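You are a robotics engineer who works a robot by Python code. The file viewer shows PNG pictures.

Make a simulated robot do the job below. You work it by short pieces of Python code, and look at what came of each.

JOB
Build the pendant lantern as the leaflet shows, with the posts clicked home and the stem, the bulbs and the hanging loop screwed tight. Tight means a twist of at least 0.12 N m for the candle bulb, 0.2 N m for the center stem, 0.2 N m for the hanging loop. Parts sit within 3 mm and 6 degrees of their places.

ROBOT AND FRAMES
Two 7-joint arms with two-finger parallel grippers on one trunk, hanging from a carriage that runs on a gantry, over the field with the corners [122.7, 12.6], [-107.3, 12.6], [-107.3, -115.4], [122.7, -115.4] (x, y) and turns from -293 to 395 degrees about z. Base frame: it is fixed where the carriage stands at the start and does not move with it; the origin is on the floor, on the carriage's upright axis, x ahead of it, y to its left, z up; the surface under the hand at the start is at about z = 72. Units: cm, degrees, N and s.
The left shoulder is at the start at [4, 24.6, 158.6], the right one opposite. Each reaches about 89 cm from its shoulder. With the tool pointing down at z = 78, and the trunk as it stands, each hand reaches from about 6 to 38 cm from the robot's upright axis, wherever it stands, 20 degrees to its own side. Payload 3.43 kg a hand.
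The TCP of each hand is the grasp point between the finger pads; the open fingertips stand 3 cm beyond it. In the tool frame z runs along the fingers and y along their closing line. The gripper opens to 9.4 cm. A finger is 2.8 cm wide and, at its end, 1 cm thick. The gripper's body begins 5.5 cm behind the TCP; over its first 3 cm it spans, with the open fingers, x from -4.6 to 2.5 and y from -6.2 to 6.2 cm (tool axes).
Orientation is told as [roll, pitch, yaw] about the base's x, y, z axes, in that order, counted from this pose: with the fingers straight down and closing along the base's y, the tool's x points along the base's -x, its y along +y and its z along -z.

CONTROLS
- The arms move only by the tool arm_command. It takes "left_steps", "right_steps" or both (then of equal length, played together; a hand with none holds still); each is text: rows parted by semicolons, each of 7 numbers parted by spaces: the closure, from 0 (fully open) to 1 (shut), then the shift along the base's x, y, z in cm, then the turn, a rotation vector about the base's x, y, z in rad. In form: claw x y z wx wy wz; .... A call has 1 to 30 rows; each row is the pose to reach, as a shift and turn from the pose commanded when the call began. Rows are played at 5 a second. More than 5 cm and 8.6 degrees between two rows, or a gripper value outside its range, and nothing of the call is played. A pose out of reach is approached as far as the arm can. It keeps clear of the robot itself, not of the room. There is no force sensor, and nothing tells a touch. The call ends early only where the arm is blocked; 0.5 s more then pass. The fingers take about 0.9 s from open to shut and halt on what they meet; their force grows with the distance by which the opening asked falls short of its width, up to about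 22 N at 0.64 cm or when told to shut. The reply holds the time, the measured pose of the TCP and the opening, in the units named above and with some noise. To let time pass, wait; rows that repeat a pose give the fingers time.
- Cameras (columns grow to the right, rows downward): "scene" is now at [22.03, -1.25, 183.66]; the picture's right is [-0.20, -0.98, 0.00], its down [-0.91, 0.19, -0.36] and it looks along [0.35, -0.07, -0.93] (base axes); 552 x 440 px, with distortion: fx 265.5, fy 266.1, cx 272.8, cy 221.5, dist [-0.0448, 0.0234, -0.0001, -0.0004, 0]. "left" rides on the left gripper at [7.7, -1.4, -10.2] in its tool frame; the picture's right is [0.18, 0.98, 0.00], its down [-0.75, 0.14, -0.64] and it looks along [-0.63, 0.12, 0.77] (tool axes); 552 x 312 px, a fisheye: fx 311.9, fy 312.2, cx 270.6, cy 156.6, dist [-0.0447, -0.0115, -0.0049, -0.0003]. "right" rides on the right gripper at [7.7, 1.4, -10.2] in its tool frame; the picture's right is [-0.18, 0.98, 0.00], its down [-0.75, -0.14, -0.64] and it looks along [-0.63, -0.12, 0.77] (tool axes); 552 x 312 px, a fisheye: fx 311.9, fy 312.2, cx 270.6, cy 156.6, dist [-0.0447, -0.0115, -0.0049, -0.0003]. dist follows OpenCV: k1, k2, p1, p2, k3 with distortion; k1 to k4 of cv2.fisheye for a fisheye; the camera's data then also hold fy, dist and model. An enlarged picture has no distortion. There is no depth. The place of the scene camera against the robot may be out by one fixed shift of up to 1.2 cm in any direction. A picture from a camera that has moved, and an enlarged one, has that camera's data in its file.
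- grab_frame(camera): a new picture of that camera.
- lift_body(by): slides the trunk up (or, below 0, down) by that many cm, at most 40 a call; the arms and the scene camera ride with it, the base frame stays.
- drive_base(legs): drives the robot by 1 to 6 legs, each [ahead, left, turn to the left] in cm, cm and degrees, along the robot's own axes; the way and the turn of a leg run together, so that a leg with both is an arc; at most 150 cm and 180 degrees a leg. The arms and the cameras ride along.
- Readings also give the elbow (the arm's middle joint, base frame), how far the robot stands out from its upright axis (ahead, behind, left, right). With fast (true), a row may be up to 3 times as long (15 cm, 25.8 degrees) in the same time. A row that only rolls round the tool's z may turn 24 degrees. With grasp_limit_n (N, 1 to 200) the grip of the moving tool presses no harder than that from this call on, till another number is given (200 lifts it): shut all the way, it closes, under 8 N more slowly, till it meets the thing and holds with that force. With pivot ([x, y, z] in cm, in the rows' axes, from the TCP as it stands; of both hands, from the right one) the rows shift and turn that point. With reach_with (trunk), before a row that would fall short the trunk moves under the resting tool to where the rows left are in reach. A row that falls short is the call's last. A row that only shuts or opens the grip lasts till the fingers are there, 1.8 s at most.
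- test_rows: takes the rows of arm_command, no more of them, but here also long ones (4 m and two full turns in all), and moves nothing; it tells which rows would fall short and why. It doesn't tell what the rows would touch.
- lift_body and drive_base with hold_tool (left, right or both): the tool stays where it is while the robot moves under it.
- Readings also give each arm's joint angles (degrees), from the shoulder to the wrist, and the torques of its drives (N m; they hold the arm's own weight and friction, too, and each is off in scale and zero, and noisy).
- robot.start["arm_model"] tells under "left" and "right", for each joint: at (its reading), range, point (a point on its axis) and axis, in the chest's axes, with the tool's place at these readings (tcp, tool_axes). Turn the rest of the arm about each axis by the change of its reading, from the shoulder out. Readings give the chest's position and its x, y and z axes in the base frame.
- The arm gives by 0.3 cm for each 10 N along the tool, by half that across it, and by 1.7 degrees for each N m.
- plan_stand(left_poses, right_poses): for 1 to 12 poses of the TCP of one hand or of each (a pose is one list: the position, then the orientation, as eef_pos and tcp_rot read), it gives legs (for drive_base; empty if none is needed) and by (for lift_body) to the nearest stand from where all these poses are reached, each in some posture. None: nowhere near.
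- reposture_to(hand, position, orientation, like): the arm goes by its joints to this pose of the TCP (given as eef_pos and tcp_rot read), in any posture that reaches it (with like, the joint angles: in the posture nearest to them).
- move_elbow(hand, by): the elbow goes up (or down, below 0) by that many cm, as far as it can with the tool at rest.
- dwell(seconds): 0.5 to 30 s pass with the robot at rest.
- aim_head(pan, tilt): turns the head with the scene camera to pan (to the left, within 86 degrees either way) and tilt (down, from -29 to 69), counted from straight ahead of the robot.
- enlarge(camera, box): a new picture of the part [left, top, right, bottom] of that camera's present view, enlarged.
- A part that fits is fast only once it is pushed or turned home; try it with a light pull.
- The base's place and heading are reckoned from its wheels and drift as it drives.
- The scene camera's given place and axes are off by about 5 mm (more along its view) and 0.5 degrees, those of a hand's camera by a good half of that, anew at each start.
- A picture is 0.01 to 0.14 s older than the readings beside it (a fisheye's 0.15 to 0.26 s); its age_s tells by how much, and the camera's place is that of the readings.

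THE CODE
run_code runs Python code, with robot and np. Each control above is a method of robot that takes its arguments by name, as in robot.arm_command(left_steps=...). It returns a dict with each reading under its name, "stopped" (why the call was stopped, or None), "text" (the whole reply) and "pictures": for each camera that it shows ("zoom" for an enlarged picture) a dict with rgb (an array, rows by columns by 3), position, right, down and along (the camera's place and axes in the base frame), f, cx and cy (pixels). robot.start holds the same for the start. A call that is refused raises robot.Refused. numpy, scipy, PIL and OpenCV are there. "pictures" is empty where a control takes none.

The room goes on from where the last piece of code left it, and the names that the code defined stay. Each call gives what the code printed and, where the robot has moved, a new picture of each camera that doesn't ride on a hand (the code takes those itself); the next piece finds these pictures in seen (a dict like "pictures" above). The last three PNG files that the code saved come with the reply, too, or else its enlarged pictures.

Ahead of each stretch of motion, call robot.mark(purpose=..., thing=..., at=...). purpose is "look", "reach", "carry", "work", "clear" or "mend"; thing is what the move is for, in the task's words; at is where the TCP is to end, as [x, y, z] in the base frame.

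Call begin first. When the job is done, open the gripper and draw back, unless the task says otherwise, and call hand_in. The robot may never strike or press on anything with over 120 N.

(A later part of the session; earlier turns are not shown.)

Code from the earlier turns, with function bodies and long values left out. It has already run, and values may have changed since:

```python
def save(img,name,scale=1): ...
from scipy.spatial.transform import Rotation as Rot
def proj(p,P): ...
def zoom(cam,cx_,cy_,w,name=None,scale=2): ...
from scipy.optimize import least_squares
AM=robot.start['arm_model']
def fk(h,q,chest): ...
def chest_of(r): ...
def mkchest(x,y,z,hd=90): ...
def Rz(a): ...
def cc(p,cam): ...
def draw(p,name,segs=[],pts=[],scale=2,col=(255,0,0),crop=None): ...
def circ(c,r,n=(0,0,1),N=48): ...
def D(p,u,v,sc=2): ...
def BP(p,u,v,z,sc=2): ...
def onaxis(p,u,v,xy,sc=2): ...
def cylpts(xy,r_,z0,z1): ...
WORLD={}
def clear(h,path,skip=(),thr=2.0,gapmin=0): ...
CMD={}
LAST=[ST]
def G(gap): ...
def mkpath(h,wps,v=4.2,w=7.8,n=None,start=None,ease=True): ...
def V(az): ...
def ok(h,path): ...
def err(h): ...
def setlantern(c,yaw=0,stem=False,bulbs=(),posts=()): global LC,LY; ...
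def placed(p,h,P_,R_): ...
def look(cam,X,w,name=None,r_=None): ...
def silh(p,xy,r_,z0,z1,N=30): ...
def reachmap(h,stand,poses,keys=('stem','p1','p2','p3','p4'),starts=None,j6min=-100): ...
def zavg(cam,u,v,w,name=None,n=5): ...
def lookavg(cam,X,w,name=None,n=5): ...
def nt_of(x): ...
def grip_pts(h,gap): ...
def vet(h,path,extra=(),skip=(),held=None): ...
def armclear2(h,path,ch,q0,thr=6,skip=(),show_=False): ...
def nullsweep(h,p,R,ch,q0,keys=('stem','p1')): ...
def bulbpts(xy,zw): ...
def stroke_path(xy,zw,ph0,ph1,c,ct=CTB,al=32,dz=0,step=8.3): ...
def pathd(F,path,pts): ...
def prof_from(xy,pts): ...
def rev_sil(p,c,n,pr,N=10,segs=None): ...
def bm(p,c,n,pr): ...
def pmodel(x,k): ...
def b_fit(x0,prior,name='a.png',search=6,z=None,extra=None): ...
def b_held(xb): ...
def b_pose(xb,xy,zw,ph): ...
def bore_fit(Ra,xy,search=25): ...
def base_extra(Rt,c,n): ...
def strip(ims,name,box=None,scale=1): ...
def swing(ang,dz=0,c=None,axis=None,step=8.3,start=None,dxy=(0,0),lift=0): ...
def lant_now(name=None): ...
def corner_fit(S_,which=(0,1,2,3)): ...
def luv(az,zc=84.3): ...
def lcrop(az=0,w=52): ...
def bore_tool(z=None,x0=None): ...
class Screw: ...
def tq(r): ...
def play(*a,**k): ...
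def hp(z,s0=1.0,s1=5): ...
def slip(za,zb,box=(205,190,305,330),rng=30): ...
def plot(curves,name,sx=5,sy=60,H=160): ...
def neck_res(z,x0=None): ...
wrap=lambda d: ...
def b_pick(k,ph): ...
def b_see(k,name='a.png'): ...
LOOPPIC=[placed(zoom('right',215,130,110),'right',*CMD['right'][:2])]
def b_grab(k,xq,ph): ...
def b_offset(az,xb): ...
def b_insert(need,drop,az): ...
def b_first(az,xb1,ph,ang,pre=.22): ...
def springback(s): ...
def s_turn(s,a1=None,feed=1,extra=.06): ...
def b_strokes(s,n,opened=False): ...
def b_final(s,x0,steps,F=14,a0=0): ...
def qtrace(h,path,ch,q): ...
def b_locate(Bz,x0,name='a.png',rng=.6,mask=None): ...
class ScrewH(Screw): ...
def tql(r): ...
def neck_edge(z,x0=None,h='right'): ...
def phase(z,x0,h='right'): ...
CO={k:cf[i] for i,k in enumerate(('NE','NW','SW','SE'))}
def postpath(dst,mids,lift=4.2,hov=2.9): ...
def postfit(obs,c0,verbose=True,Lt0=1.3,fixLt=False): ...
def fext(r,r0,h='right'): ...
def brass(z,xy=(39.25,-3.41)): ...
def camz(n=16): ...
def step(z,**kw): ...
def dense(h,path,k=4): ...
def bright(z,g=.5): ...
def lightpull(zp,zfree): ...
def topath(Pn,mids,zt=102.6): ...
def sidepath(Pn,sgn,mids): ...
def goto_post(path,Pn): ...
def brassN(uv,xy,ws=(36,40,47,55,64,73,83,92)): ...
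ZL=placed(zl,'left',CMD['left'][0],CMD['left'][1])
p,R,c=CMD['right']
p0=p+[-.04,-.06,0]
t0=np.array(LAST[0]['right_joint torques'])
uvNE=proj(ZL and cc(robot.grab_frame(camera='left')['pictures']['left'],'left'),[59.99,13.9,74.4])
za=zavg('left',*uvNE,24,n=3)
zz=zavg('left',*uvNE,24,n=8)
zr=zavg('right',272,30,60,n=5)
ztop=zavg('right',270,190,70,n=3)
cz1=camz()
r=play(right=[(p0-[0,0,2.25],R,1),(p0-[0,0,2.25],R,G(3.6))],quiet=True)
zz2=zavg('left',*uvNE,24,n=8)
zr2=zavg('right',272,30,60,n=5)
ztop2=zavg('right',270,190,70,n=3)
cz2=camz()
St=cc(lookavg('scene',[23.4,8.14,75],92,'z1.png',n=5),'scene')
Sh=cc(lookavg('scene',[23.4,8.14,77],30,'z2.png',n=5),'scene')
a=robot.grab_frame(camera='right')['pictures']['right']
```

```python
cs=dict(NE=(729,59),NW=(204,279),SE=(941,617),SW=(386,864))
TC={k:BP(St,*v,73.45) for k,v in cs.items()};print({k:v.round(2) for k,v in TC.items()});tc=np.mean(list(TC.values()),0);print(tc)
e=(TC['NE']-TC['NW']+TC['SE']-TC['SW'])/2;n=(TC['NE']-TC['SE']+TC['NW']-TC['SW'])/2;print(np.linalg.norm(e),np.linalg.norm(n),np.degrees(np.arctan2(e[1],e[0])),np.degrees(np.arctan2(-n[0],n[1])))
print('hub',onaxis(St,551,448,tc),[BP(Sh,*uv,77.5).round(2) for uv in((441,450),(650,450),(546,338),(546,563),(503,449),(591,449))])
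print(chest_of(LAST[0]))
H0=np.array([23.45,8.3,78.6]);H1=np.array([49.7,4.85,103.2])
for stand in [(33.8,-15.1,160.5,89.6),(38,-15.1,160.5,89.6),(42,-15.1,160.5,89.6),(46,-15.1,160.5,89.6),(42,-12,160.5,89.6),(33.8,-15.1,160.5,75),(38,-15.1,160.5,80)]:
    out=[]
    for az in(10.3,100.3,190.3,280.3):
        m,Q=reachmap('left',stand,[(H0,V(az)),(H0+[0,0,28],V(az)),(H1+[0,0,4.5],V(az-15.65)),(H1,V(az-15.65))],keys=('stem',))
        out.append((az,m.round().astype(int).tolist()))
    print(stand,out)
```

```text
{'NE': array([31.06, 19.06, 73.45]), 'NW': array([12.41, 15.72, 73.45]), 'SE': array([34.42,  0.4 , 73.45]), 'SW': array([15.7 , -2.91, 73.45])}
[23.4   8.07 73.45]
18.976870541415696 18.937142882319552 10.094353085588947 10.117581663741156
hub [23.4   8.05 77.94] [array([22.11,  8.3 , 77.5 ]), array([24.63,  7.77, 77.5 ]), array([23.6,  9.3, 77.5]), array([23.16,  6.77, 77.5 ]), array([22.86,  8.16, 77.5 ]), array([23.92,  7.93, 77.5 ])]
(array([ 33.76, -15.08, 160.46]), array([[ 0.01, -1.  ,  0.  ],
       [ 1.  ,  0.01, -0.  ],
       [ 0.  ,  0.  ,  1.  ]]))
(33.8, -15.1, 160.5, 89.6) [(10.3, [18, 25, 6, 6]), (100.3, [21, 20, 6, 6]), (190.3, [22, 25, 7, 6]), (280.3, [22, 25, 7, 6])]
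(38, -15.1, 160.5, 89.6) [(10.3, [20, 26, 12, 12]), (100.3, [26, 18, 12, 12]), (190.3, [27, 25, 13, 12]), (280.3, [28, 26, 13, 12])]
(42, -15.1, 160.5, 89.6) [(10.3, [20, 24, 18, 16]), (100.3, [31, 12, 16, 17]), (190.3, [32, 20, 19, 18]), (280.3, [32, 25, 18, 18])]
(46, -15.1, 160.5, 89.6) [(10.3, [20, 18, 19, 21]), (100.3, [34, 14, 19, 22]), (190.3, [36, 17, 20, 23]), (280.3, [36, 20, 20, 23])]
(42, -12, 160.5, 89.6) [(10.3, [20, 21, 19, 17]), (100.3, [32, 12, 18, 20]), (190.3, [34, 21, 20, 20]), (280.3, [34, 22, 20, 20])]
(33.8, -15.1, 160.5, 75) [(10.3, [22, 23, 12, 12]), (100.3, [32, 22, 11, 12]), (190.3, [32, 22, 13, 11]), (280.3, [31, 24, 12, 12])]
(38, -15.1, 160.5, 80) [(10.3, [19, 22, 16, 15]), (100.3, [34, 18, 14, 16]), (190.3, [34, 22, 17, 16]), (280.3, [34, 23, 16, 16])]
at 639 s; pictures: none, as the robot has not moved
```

```python
def occl(h,q,ch,pose,cam,targets,gap=3.3):
    _,_,pts,axs=fk(h,q,ch)
    sp=[(pts[5]+axs[5]*s,4.3) for s in(-3,0,3)]+[(pts[4]+axs[4]*s,4.6) for s in(-2.5,0,2.5)]+[(pts[3]+(pts[4]-pts[3])*u,4.8) for u in np.linspace(0,.9,10)]+[(pts[1]+(pts[3]-pts[1])*u,5.5) for u in np.linspace(0,1,10)]
    sp+=[(pose[0]+pose[1]@x,.2) for x in grip_pts(h,gap)]
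    o=np.array([s[0] for s in sp]);rr=np.array([s[1] for s in sp]);out={}
    for k,t in targets.items():
        d=np.array(t)-cam;L=np.linalg.norm(d);d/=L;a=np.clip((o-cam)@d,0,L);out[k]=round(float((np.linalg.norm(o-cam-a[:,None]*d,axis=1)-rr).min()),1)
    return out
tg={k:np.r_[v,99.5] for k,v in CO.items()};q0=LAST[0]['left_joint angles']
for sx in(33.8,38,42,45):
  for az in(190.3,280.3):
    ch=mkchest(sx,-15.1,160.5,89.6);cur=CMD['left'];st=(cur[0]+[sx-33.8,0,0],cur[1],cur[2])
    pa=mkpath('left',[(H0+[0,0,8],V(az),.5),(H0,V(az),.5),(H0+[0,0,18],V(az-3),1),(H0+[4,-1,28.5],V(az-8),1),(H1+[-5,0,5],V(az-15),1),(H1+[0,0,2.8],V(az-15.65),1)],start=st)
    Q=qtrace('left',pa,ch,np.array(q0));rg=np.array(AM['left']['range']);mm=np.minimum(Q-rg[:,0],rg[:,1]-Q).min()
    print(sx,az,len(pa),Q[-1].round().tolist(),round(mm),occl('left',Q[-1],ch,pa[-1],np.array([sx+.95,7.5,185.15]),tg))
for sx in(33.8,42):
    m,Q=reachmap('right',(sx,-15.1,160.5,89.6),[(np.array([76,15.7,79.5]),V(-12))]+[(np.array([49.7,5.1,108]),V(a)) for a in range(150,-200,-50)],keys=('stem',));print(sx,m.round(),Q[:,6].round(),Q[3].round())
```

```text
33.8 190.3 21 [4.0, -9.0, -61.0, 81.0, -39.0, -91.0, 6.0] 4 {'NE': -0.0, 'NW': 2.3, 'SW': -0.6, 'SE': -0.2}
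33.8 280.3 29 [3.0, -7.0, -67.0, 84.0, -8.0, -91.0, 70.0] 6 {'NE': 0.7, 'NW': 5.6, 'SW': -3.2, 'SE': -0.6}
38 190.3 21 [0.0, -4.0, -56.0, 88.0, -47.0, -93.0, 8.0] 0 {'NE': 0.6, 'NW': 1.6, 'SW': -0.3, 'SE': 0.6}
38 280.3 29 [-0.0, -1.0, -61.0, 91.0, -21.0, -92.0, 78.0] 12 {'NE': 1.3, 'NW': 4.2, 'SW': -2.0, 'SE': -0.0}
42 190.3 21 [55.0, -6.0, -113.0, 91.0, -72.0, -35.0, 93.0] 0 {'NE': -1.4, 'NW': -3.7, 'SW': 4.1, 'SE': 1.0}
42 280.3 29 [-4.0, 2.0, -54.0, 96.0, -39.0, -93.0, 88.0] 15 {'NE': 1.8, 'NW': 2.7, 'SW': -0.8, 'SE': 1.1}
45 190.3 21 [57.0, -2.0, -115.0, 96.0, -70.0, -35.0, 94.0] 1 {'NE': -0.4, 'NW': -4.2, 'SW': 3.4, 'SE': 1.1}
45 280.3 29 [-7.0, 3.0, -47.0, 99.0, -54.0, -94.0, 96.0] 12 {'NE': 2.3, 'NW': 1.6, 'SW': -0.2, 'SE': 1.2}
33.8 [15. 21. 12. 19. 20. 20. 21. 22.] [-78. 124. 160. -81. -42. -21.  11.  54.] [-32.   6.  -9. 123. -48. -89. -81.]
42 [31. 22. 21. 22. 23. 23. 23. 23.] [  25.  138. -112.  -75.  -42.   -2.   64.   97.] [-22.  14. -32. 118. -30. -93. -75.]
at 639 s; pictures: none, as the robot has not moved
```

```python
p,R,c=CMD['right'];ex=-R[:,0]
path=[(p+ex*1.6+[0,0,1.3],R,c),(p+ex*3.8+[.4,0,2.3],R,c),(p+ex*4.8+[1.2,0,2.6],R,c)]
print(clear('right',dense('right',path)[4:],thr=2.5),ok('right',path))
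robot.mark(purpose='clear',thing='post',at=path[-1][0].tolist())
r0=play(right=path,quiet=True)
print({k:v for k,v in r0.items() if 'robot' in k or 'chest' in k or 'trunk' in k})
robot.mark(purpose='reach',thing='top frame',at=[23.45,8.3,78.6])
r=robot.drive_base(legs=[[0,-8.2,0]]);print(r['stopped'],{k:v for k,v in r.items() if 'robot' in k or 'chest' in k or 'trunk' in k},r['time'])
print(np.array(r['left_eef_pos'])-r0['left_eef_pos'],np.array(r['right_eef_pos'])-r0['right_eef_pos'],r0['left_tcp_rot'],r['left_tcp_rot'])
```

```text
{'postNE': (1.09, 'f1', 0)} every row is in reach
{'trunk travel left (down, up)': [-75.8, 2.3], 'robot x, y, heading': [33.87, -14.75, 89.6], 'chest position': [33.75, -15.08, 160.46], 'chest axes': [[0.0094, 1.0, 0.0001], [-1.0, 0.0094, 0.0001], [0.0001, -0.0001, 1.0]]}
None {'trunk travel left (down, up)': [-75.8, 2.3], 'robot x, y, heading': [42.23, -14.63, 89.5], 'chest position': [42.04, -15.22, 160.51], 'chest axes': [[0.0094, 1.0, 0.0], [-1.0, 0.0094, 0.0001], [0.0001, 0.0, 1.0]]} 641.9
[ 8.15 -0.03 -0.08] [ 8.18 -0.21  0.04] [-0.3, -40.0, 4.8] [-0.3, -40.0, 4.8]
at 642 s; pictures: scene
```

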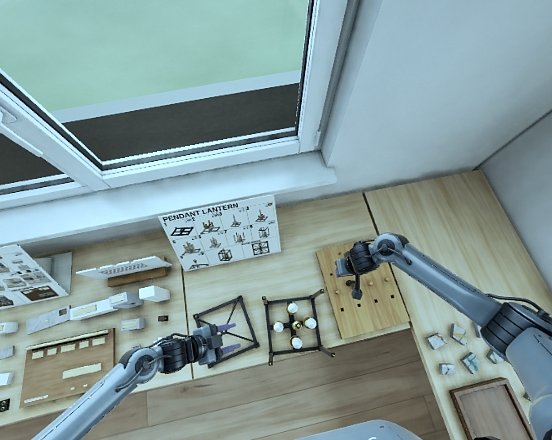

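```python
LAST[0]=r;dB=np.array([8.22,-.1,0])
for h in CMD: CMD[h][0]=CMD[h][0]+dB
print(err('left'),err('right'))
Sl=cc(lookavg('scene',np.r_[LC,90],100,'z1.png',n=8),'scene');print(Sl['position'])
cf=corner_fit(Sl);print({k:v.round(2) for k,v in cf.items()},np.mean(list(cf.values()),0))
Sp=cc(lookavg('scene',[76,15.3,77],36,'z2.png',n=6),'scene')
a=robot.grab_frame(camera='right')['pictures']['right'];save(a['rgb'],'r.png',2)
```

```text
[-0.19 -0.01 -0.06] [-0.1  -0.29  0.09]
[ 42.9    7.41 185.15]
{0: array([59.99, 13.2 ]), 1: array([40.83, 15.29]), 2: array([39.23, -4.04]), 3: array([58.19, -5.79])} [49.56  4.67]
at 642 s; pictures: z1.png, z2.png, r.png
```

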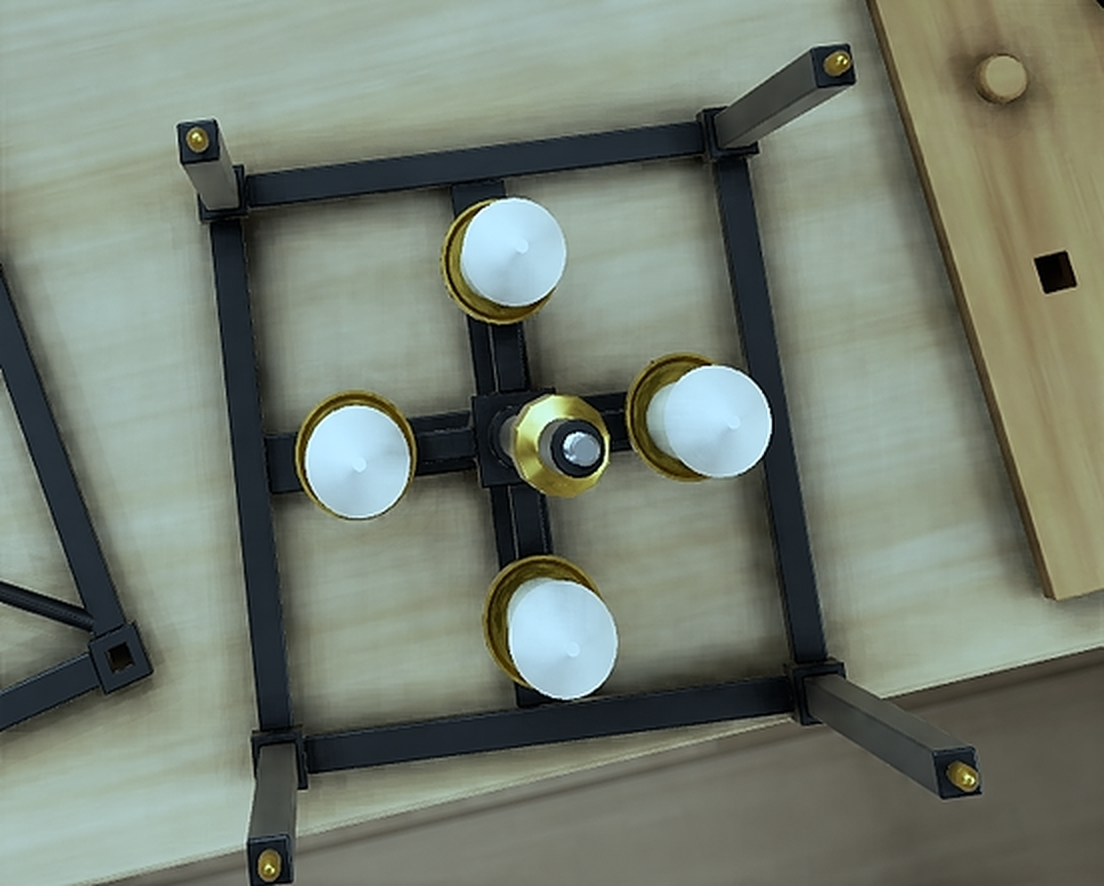

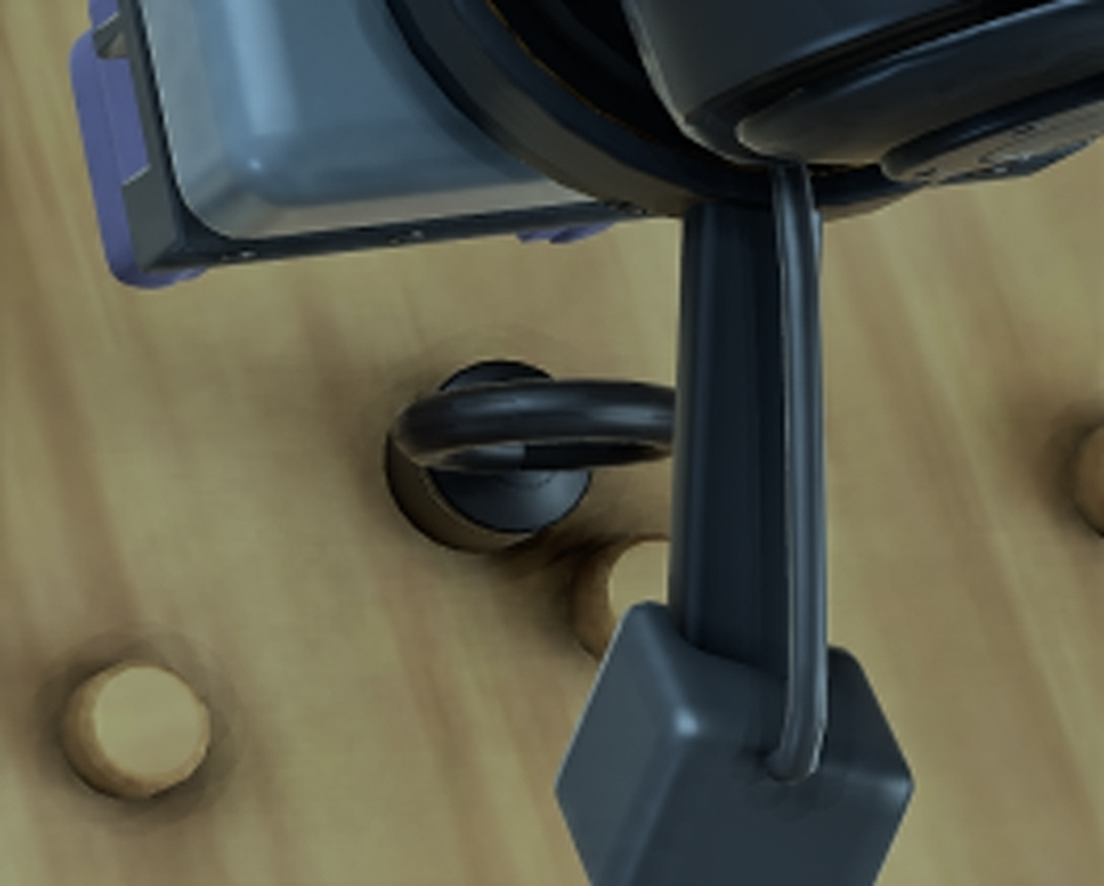

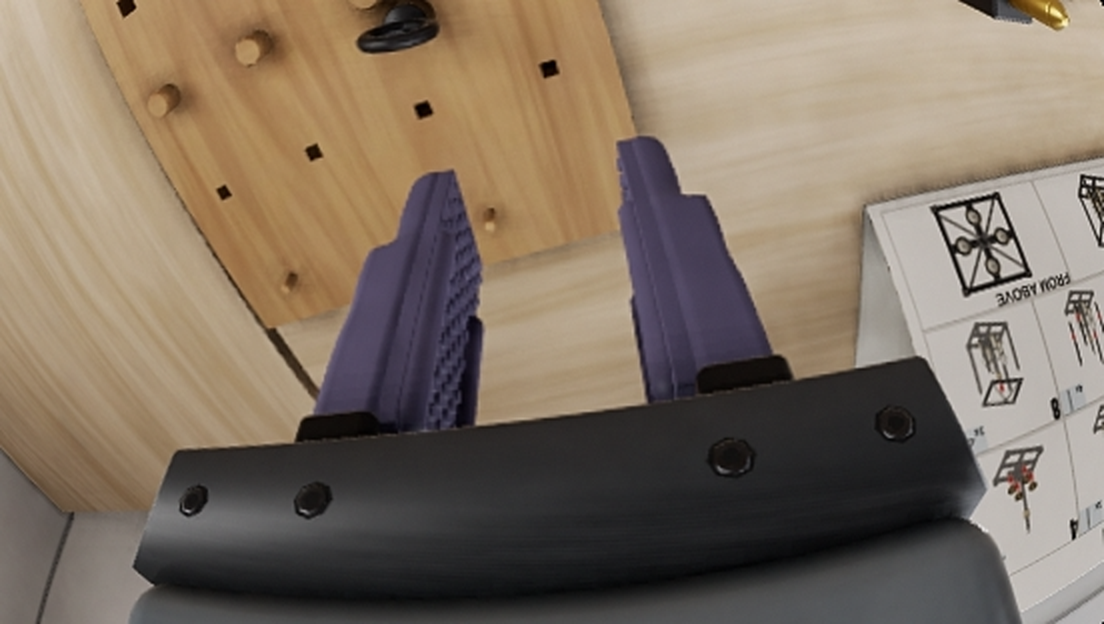

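```python
tips=dict(NW=(196,137),NE=(842,61),SE=(968,778),SW=(268,868));tops=dict(NW=(198,141),NE=(833,65),SE=(957,773),SW=(270,860))
for nm,d,zs in(('tip',tips,(97.6,98.2)),('top',tops,(96.2,96.8))):
  for z in zs:
    Pn={k:BP(Sl,*v,z) for k,v in d.items()};c_=np.mean(list(Pn.values()),0)
    e=(Pn['NE']-Pn['NW']+Pn['SE']-Pn['SW'])/2;n=(Pn['NE']-Pn['SE']+Pn['NW']-Pn['SW'])/2
    print(nm,z,{k:v[:2].round(2).tolist() for k,v in Pn.items()},c_.round(2),np.linalg.norm(e).round(2),np.linalg.norm(n).round(2),np.degrees(np.arctan2(e[1],e[0])).round(2),np.degrees(np.arctan2(-n[0],n[1])).round(2))
print('stem',BP(Sl,582,448,103.3),BP(Sl,576,447,101.2))
# loop
print('nut top',[BP(Sp,*uv,75.6).round(2) for uv in((500,360),(505,535),(590,470),(422,452))],'ring',[BP(Sp,*uv,78.4).round(2) for uv in((390,437),(676,422))])
print(type(LOOPPIC),len(LOOPPIC))
LP=list(LOOPPIC.values()) if isinstance(LOOPPIC,dict) else list(LOOPPIC)
zl3=look('right',[76,15.5,77],70);LP.append(placed(zl3,'right',CMD['right'][0],CMD['right'][1]))
for q in LP: print(q['position'].round(1),q['rgb'].shape)
strip(LP,'z1.png',None,1)
uvl=proj(cc(robot.grab_frame(camera='left')['pictures']['left'],'left'),[40.97,15.04,75.5]);print(uvl)
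L=robot.grab_frame(camera='left')['pictures']['left'];save(L['rgb'],'l.png',2)
```

```text
tip 97.6 {'NW': [41.04, 15.07], 'NE': [60.13, 13.2], 'SE': [58.27, -5.83], 'SW': [39.19, -3.99]} [49.65  4.61 97.6 ] 19.17 19.13 -5.56 -5.56
tip 98.2 {'NW': [41.05, 15.02], 'NE': [60.01, 13.16], 'SE': [58.16, -5.73], 'SW': [39.21, -3.91]} [49.61  4.63 98.2 ] 19.04 19.0 -5.56 -5.56
top 96.2 {'NW': [41.04, 15.07], 'NE': [60.11, 13.23], 'SE': [58.25, -5.85], 'SW': [39.22, -3.99]} [49.66  4.61 96.2 ] 19.14 19.16 -5.55 -5.5
top 96.8 {'NW': [41.05, 15.02], 'NE': [59.99, 13.19], 'SE': [58.15, -5.76], 'SW': [39.25, -3.91]} [49.61  4.63 96.8 ] 19.01 19.03 -5.55 -5.5
stem [ 49.57   4.67 103.3 ] [ 49.59   4.66 101.2 ]
nut top [array([76.23, 16.42, 75.6 ]), array([75.58, 14.19, 75.6 ]), array([76.96, 14.77, 75.6 ]), array([74.82, 15.47, 75.6 ])] ring [array([73.66, 15.54, 78.4 ]), array([77.38, 14.94, 78.4 ])]
<class 'list'> 2
[84.3 -5.3 86.5] (552, 552, 3)
[91.6 -4.9 86.5] (552, 552, 3)
[ 68.   11.2 105.5] (552, 552, 3)
[346.74  -2.42]
at 642 s; pictures: z1.png, l.png
```

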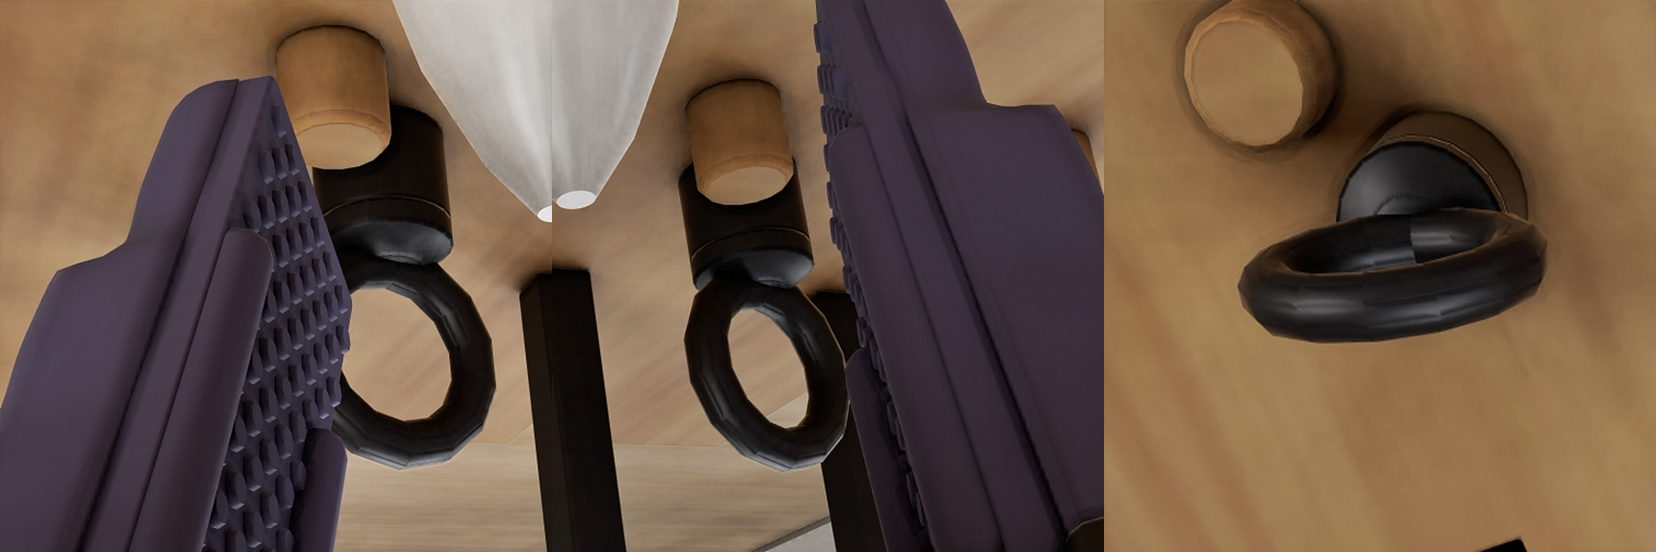

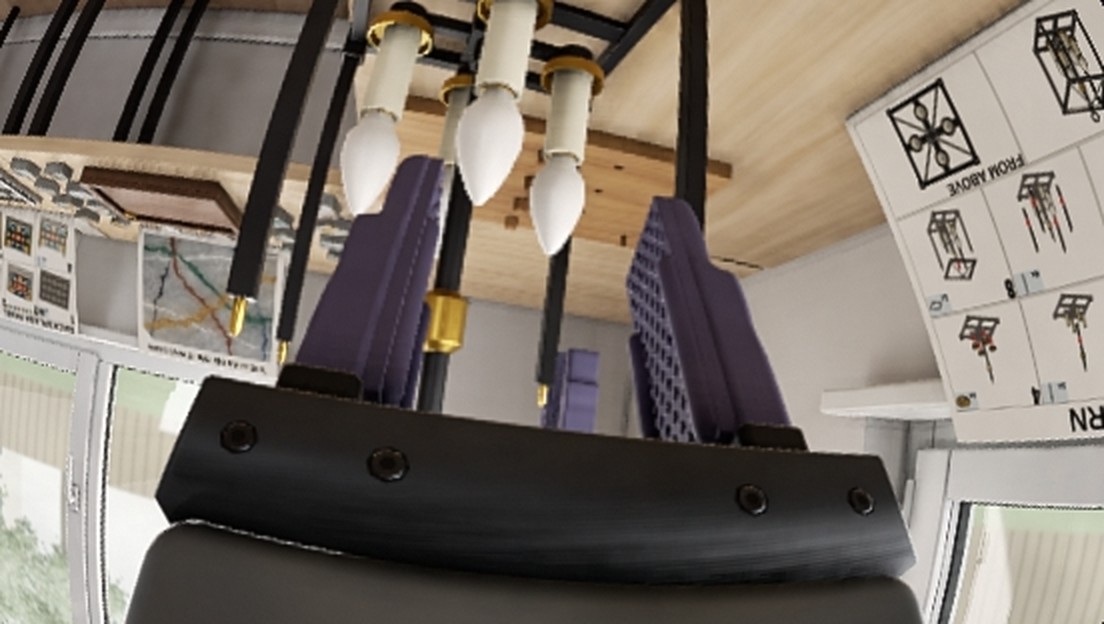

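```python
def torus_sil(p,c,yaw,R_,r_,N=40,tilt=None):
    e=np.array([np.cos(np.radians(yaw)),np.sin(np.radians(yaw)),0]);up=np.array([0,0,1.]) if tilt is None else tilt;e=e-up*(e@up);e/=np.linalg.norm(e);t=np.linspace(0,2*np.pi,N)[:,None]
    ctr=np.array(c)+R_*(np.cos(t)*e+np.sin(t)*up);tan=-np.sin(t)*e+np.cos(t)*up;v=ctr-p['position'];n=np.cross(tan,v);n/=np.linalg.norm(n,axis=1)[:,None];return ctr+r_*n,ctr-r_*n,t[:,0]
def loopmodel(x,p):
    a,b,t=torus_sil(p,[x[0],x[1],x[2]],x[3],x[4],x[5]);m=np.sin(t)>-.6
    return [(a,m),(b,m)]+silh(p,x[:2],x[6],74.1,75.3,8)
x0=np.array([75.85,15.65,78.1,-10,1.5,.4,1.1])
# outline points picked by hand in the three hand pictures (1x px)
pick=[[(495,370),(470,440),(400,469),(470,300),(400,421),(450,360),(425,307)],[(134,335),(160,418),(232,470),(280,440),(270,325),(176,335),(200,405),(232,427),(256,385),(225,315)],[(134,290),(260,343),(380,325),(444,262),(340,207),(210,222)]]
def f(x):
    r=[]
    for k,(p,pts) in enumerate(zip(LP,pick)):
        c=np.array([x[0],x[1]+(x[6] if k<2 else 0),x[2]]);e=np.array([np.cos(np.radians(x[3])),np.sin(np.radians(x[3])),0]);t=np.linspace(0,2*np.pi,240)[:,None];ctr=c+x[4]*(np.cos(t)*e+np.sin(t)*[0,0,1])
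        for u,v in pts:
            w=D(p,u,v,1);w=w/np.linalg.norm(w);d=ctr-p['position'];r.append(np.linalg.norm(d-(d@w)[:,None]*w,axis=1).min()-x[5])
    return np.r_[r,x[6]*.15]
s=least_squares(f,[75.85,15.65,78.1,-10,1.5,.4,0]);LX=s.x;print(LX.round(2),abs(s.fun).max().round(2))
ims=[]
for k,p in enumerate(LP+[Sp]):
    c=np.array([LX[0],LX[1]+(LX[6] if k<2 else 0)-(.4 if k==3 else 0),LX[2]]);a,b,t=torus_sil(p,c,LX[3],LX[4],LX[5])
    im=draw(p,None,[a,b,circ([c[0],c[1],73.8],1.1),circ([c[0],c[1],75.8],1.1)],scale=1);ims.append(np.pad(im,((0,552-im.shape[0]),(0,0),(0,0))))
save(np.concatenate([np.concatenate(ims[:2],1),np.concatenate(ims[2:],1)],0),'z1.png')
Lz=placed(zoom('left',132,160,60,'z2.png'),'left',CMD['left'][0],CMD['left'][1])
```

```text
[ 76.06  15.91  77.63 -14.92   1.65   0.35  -0.18] 0.12
at 642 s; pictures: z1.png, z2.png
```

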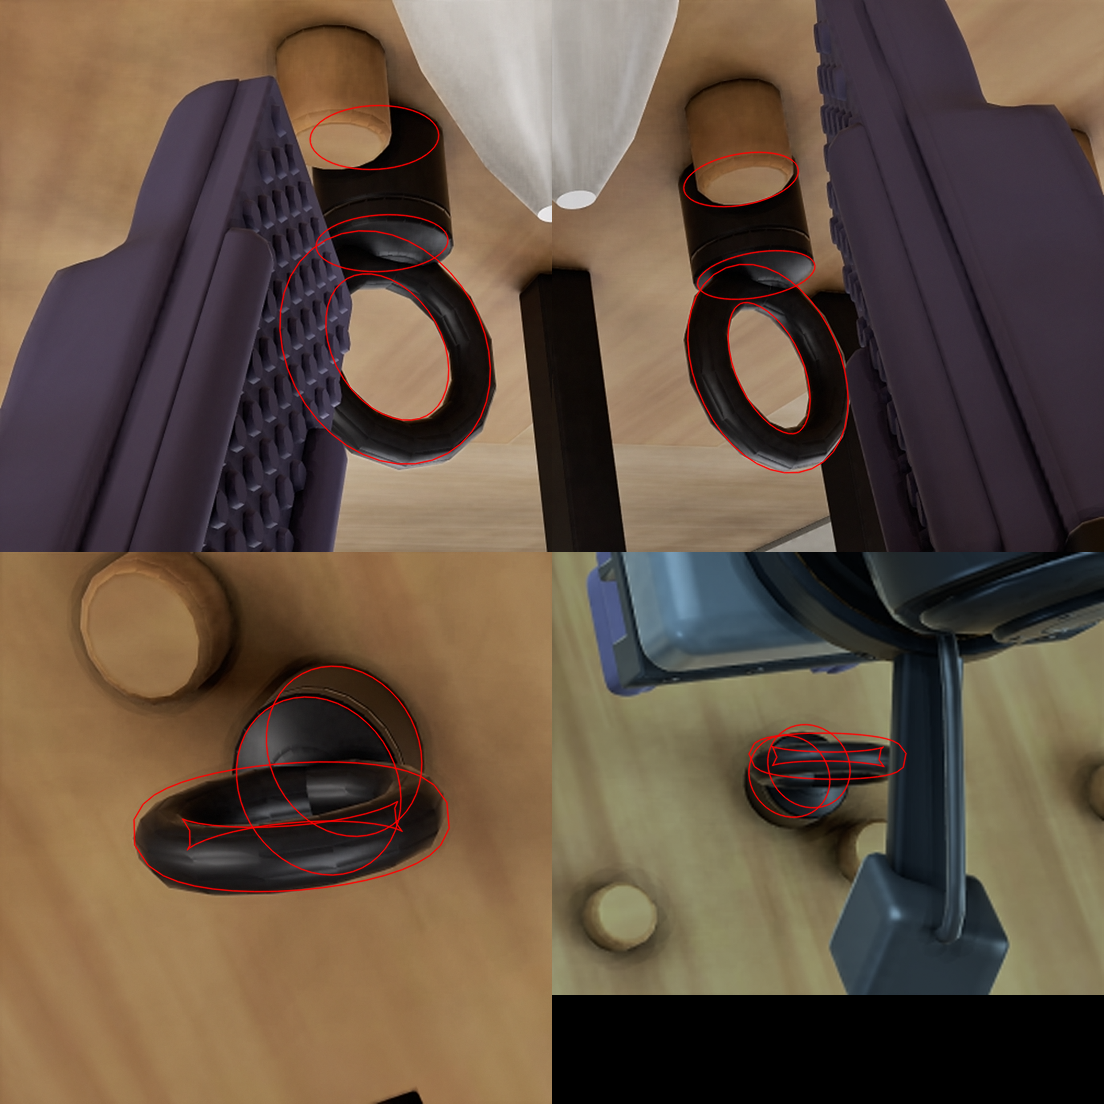

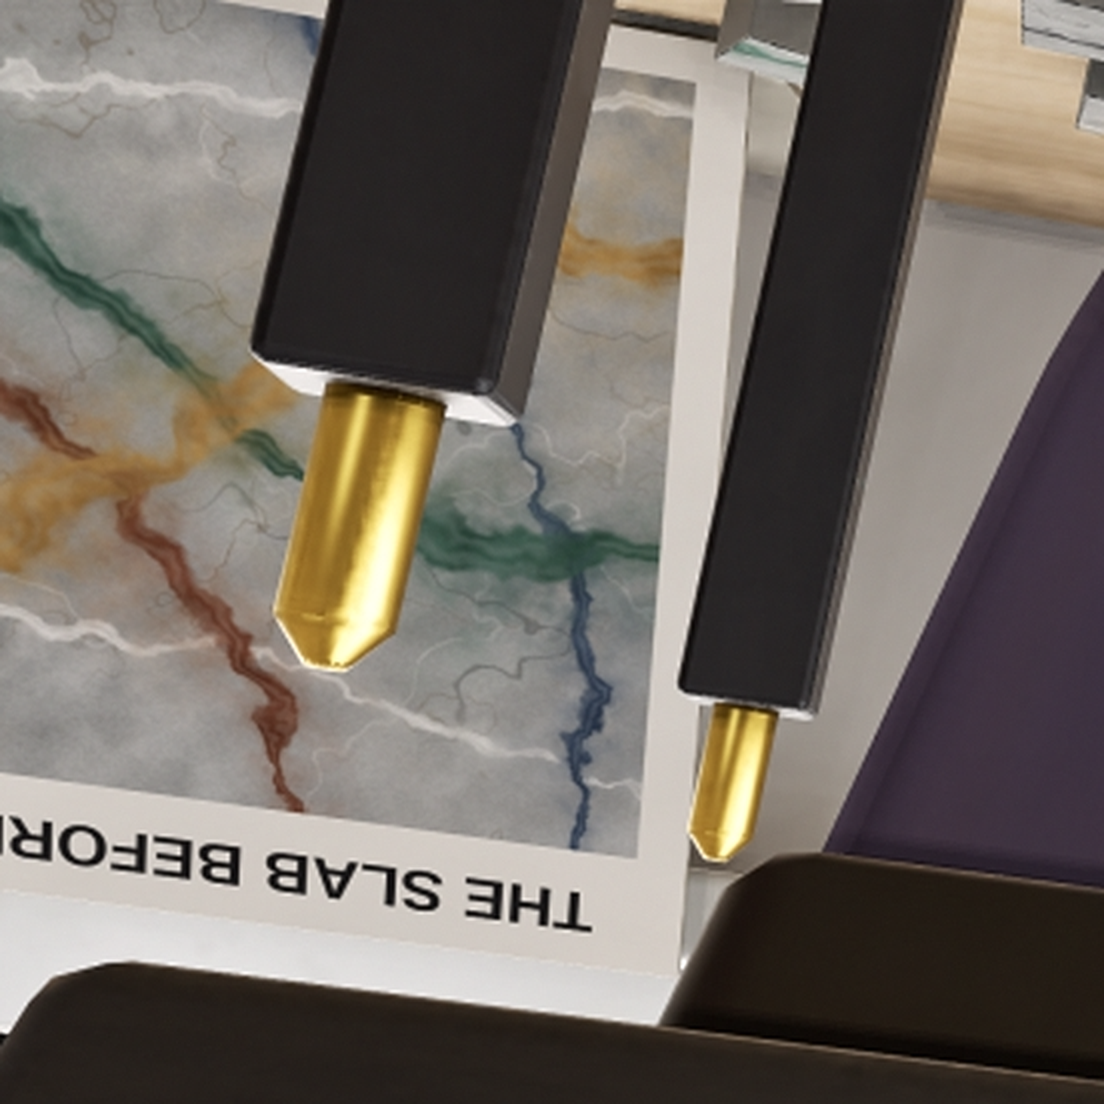

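```python
for xy,a,b in(((39.25,-3.6),(385,390),(326,668)),((58.25,-5.35),(749,704),(715,860))): print(onaxis(Lz,*a,xy).round(2),onaxis(Lz,*b,xy).round(2))
St=cc(lookavg('scene',[23.4,8.14,75],92,'z1.png',n=3),'scene')
WORLD['loop']=np.r_[cylpts((76,15.85),1.1,73.8,75.8),torus_sil(Sp,[76,15.85,77.6],-14,1.9,0.01)[0]]
AZ=280.1;Hh=np.array([23.45,8.4,85.0])
gl=G(4.6)
pl=mkpath('left',[([25.2,7.5,91.5],Rot.from_rotvec(Rot.from_matrix(V(AZ)@CMD['left'][1].T).as_rotvec()*.6).as_matrix()@CMD['left'][1],gl),(Hh,V(AZ),gl)],w=8.0)
Lh=np.array([76.0,15.85,89.0]);gr=G(3.4)
pr=mkpath('right',[(Lh,V(-14),gr)],w=8.0,n=len(pl))
print(vet('left',pl,extra=[(Hh-[0,0,6.5],V(AZ),gl)]),vet('right',pr,extra=[(Lh-[0,0,10],V(-14),gr)]))
print(qtrace('left',pl,chest_of(LAST[0]),LAST[0]['left_joint angles']).round()[::3]);print(qtrace('right',pr,chest_of(LAST[0]),LAST[0]['right_joint angles']).round()[::3])
print(clear('left',pl,thr=6),clear('right',pr,thr=6))
```

```text
[39.26 -3.56 96.88] [39.27 -3.54 98.38]
[58.27 -5.26 96.8 ] [58.26 -5.28 98.33]
14 rows {} ({}, [-10.0, 19.0, -35.0, 72.0, -16.0, -52.0, 61.0], 0.0) 
every row is in reach
14 rows {} ({}, [21.0, 43.0, -70.0, 69.0, -39.0, -28.0, 16.0], 0.0) 
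every row is in reach
True True
[[ -3.  47. -56.  96. -26.  -9.   8.]
 [ -9.  44. -52.  96. -21. -20.  23.]
 [-12.  39. -47.  93. -18. -32.  37.]
 [-12.  31. -42.  87. -18. -43.  50.]
 [-10.  21. -36.  75. -16. -51.  60.]]
[[ 11.  39. -45.  82. -54. -46.  95.]
 [ 13.  41. -51.  79. -50. -41.  76.]
 [ 16.  42. -57.  77. -46. -37.  57.]
 [ 18.  43. -63.  74. -43. -33.  38.]
 [ 20.  43. -69.  70. -39. -28.  20.]]
{'top': (4.83, 't1', 13)} {}
at 642 s; pictures: scene, z1.png
```

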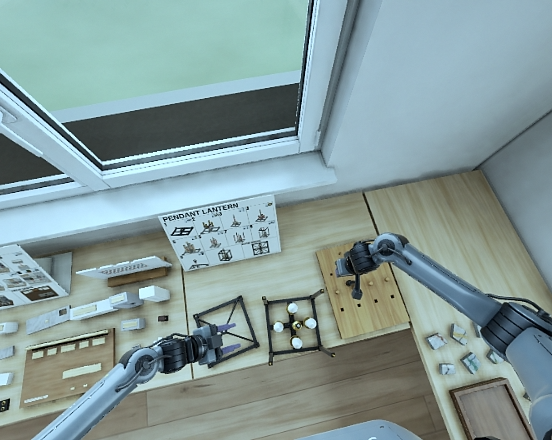

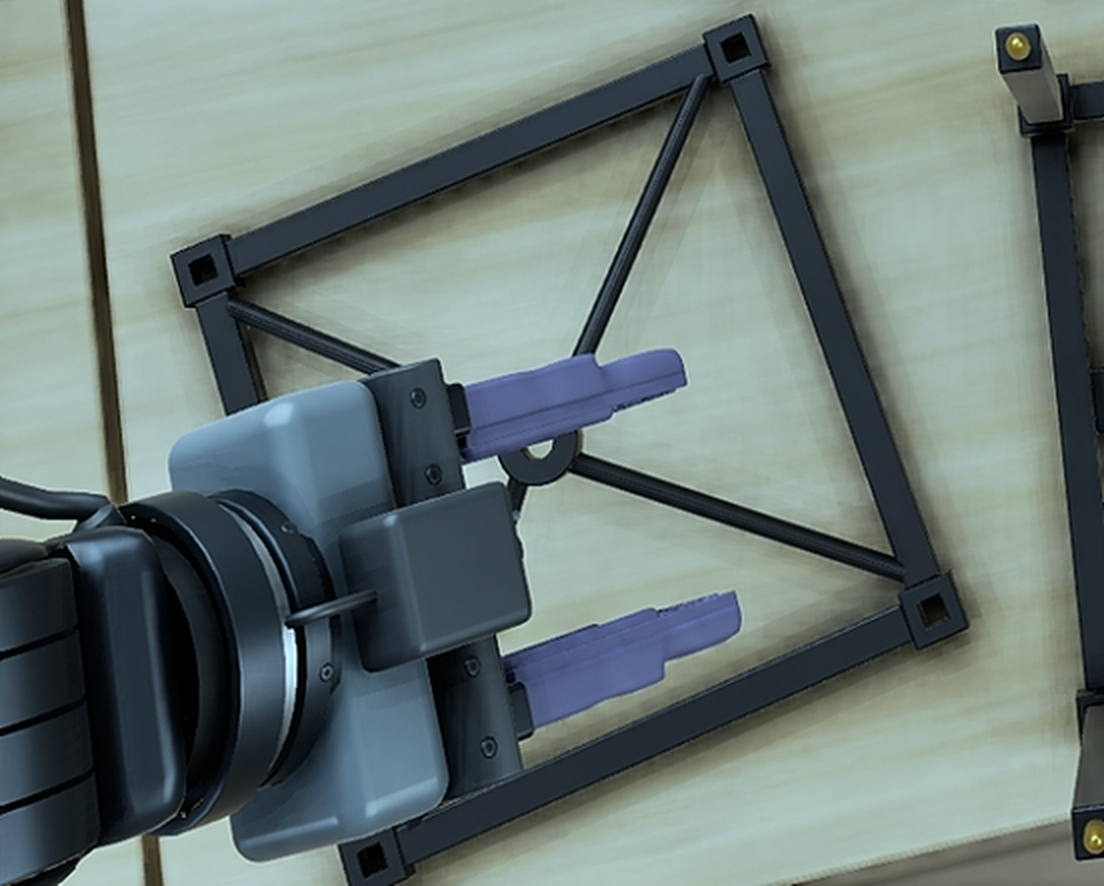

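```python
robot.mark(purpose='reach',thing='top frame',at=[23.45,8.4,78.6])
r=play(left=pl,right=pr,quiet=True);print(tql(r),tq(r))
L=robot.grab_frame(camera='left')['pictures']['left'];save(L['rgb'],'l.png',2);LF=placed(L,'left',CMD['left'][0],CMD['left'][1])
Hz=placed(look('left',[23.45,8.3,77.5],110,'z1.png'),'left',CMD['left'][0],CMD['left'][1])
a=robot.grab_frame(camera='right')['pictures']['right'];save(a['rgb'],'r.png',2)
```

```text
["left joints allow a turn about the tool's z of: [330.0, -120.0]", "right joints allow a turn about the tool's z of: [290.0, -230.0]"]
([5.12, 1.44, 0.5, 5.1, -0.06, 0.11, 0.03], [-0.22, -0.06, -0.07], 4.61, [-10, 20, -36, 72, -17, -51, 63]) ([6.06, 5.71, 4.98, 4.06, -0.05, -0.2, -0.01], [-0.13, -0.34, 0.11], 3.41, [21, 44, -71, 70, -39, -28, 18])
at 645 s; pictures: scene, l.png, z1.png, r.png
```

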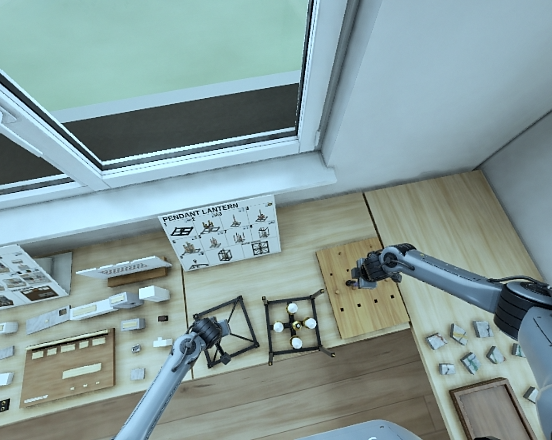

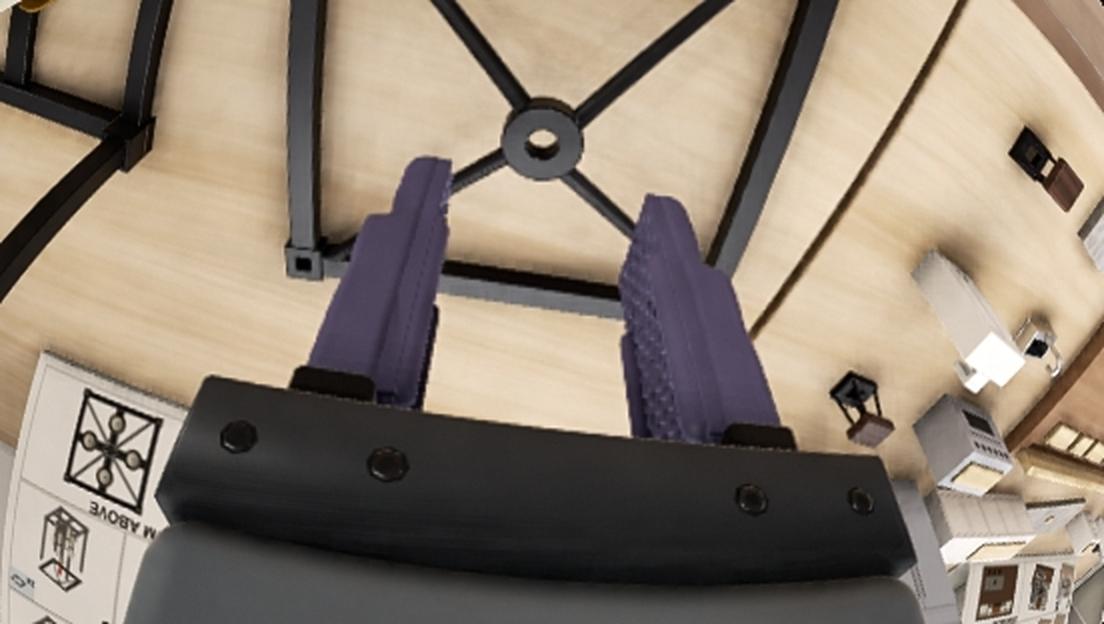

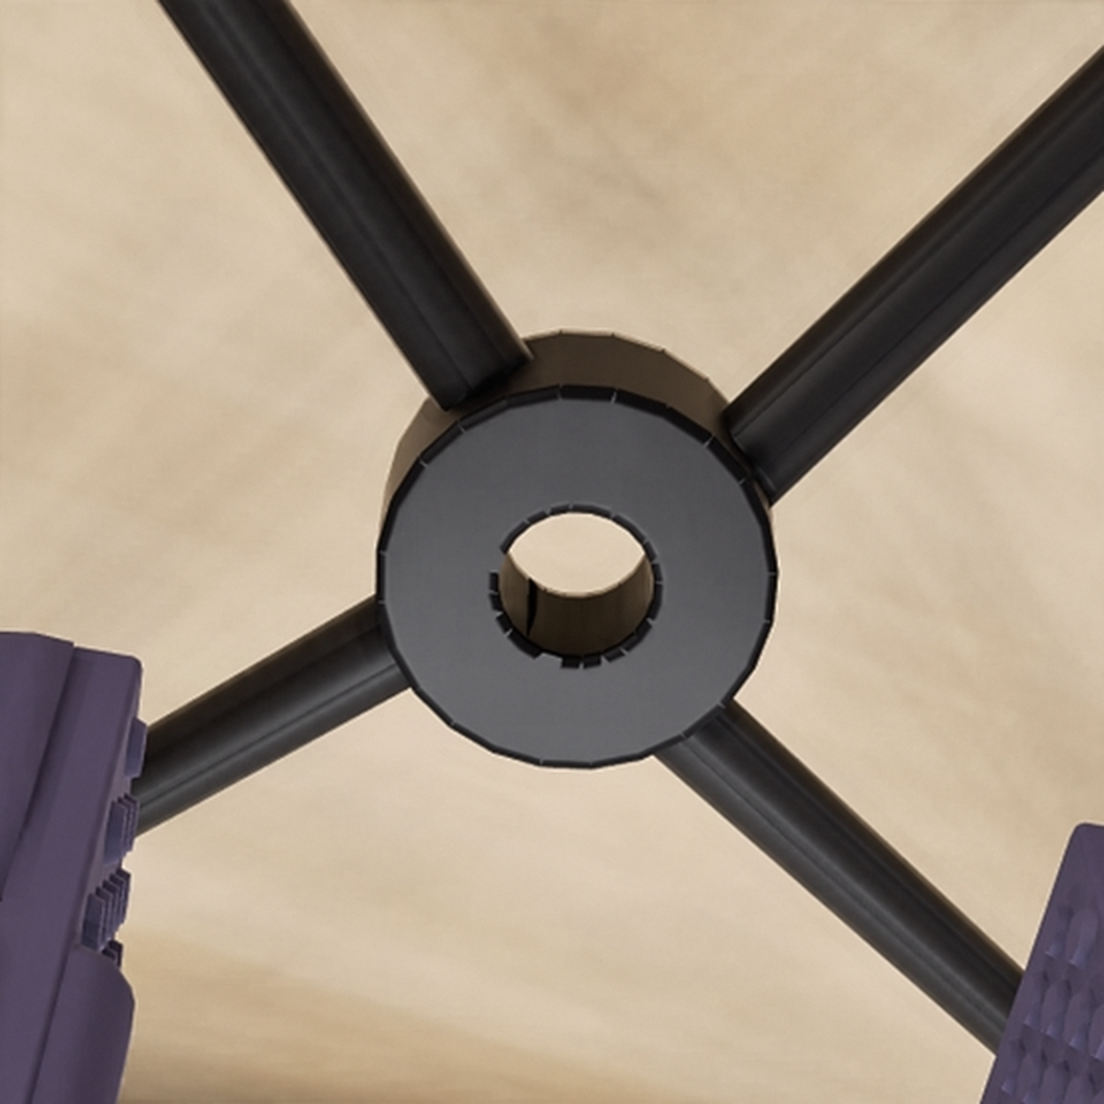

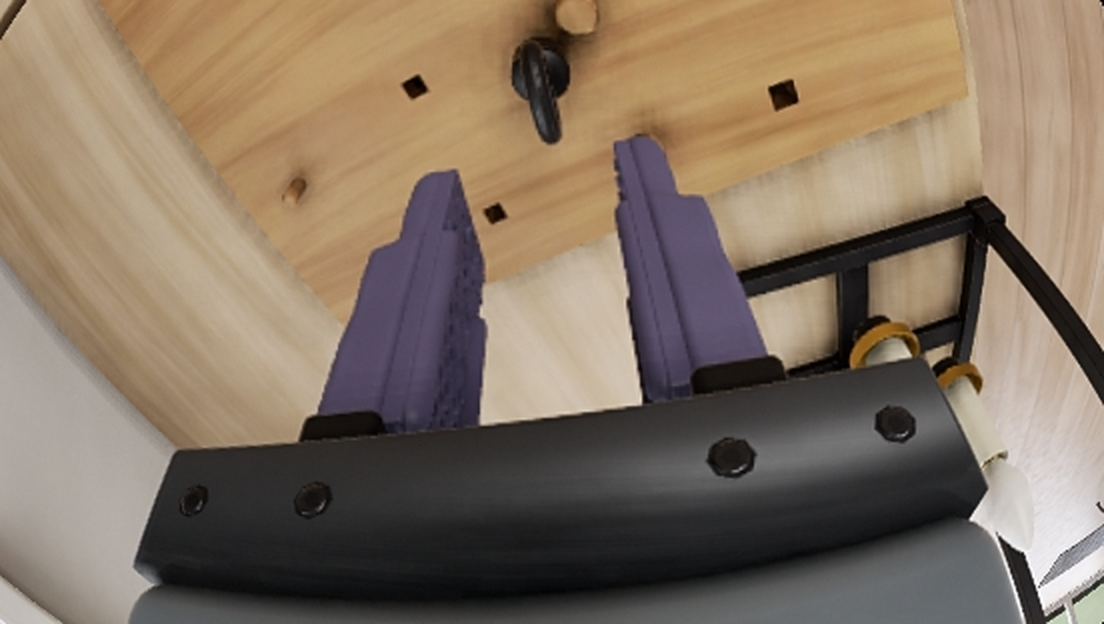

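```python
Cz=placed(zoom('left',152,131,50,'z2.png'),'left',CMD['left'][0],CMD['left'][1])
for z in(77.4,77.7,78.0):
    pts=np.array([BP(Hz,*uv,z) for uv in((378,575),(777,585),(590,385),(590,769),(430,461),(710,440),(452,726),(724,708))])
    s=least_squares(lambda x:np.linalg.norm(pts[:,:2]-x[:2],axis=1)-x[2],[23.4,8.3,1.2]);print(z,s.x.round(2),'bottom',onaxis(Hz,590,330,s.x[:2]+1.25*np.array([np.cos(np.radians(AZ)),np.sin(np.radians(AZ))])).round(2))
cNE=BP(LF,304,263,73.45);print('corner',cNE,'hub from it',cNE[:2]-Rz(10.1)[:2,:2]@[9.5,9.5])
segs=[]
def topframe(c,yaw,z0,R_=np.eye(3)):
    """outline of the top frame; z0 is the underside of its corner blocks"""
    T=lambda X:np.r_[c[:2],z0]+np.array(X,float)@(R_@Rz(yaw)).T;out=[]
    for sx,sy in((1,1),(-1,1),(-1,-1),(1,-1)):
        for w in(.88,.38): out.append(T([[sx*9.5+a*w,sy*9.5+b*w,1.15] for a,b in((1,1),(-1,1),(-1,-1),(1,-1),(1,1))]))
    out+=[T(circ([0,0,5.4],r_)) for r_ in(1.25,.5)]
    return out
draw(LF,'z1.png',topframe(np.array([23.45,8.4]),10.1,72.35),scale=3)
```

```text
77.4 [23.36  8.36  1.3 ] bottom [23.72  7.19 76.15]
77.7 [23.41  8.23  1.28] bottom [23.77  7.06 76.53]
78.0 [23.45  8.11  1.26] bottom [23.82  6.94 76.9 ]
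corner [30.96 18.9  73.45] hub from it [23.27  7.89]
at 645 s; pictures: z2.png, z1.png
```

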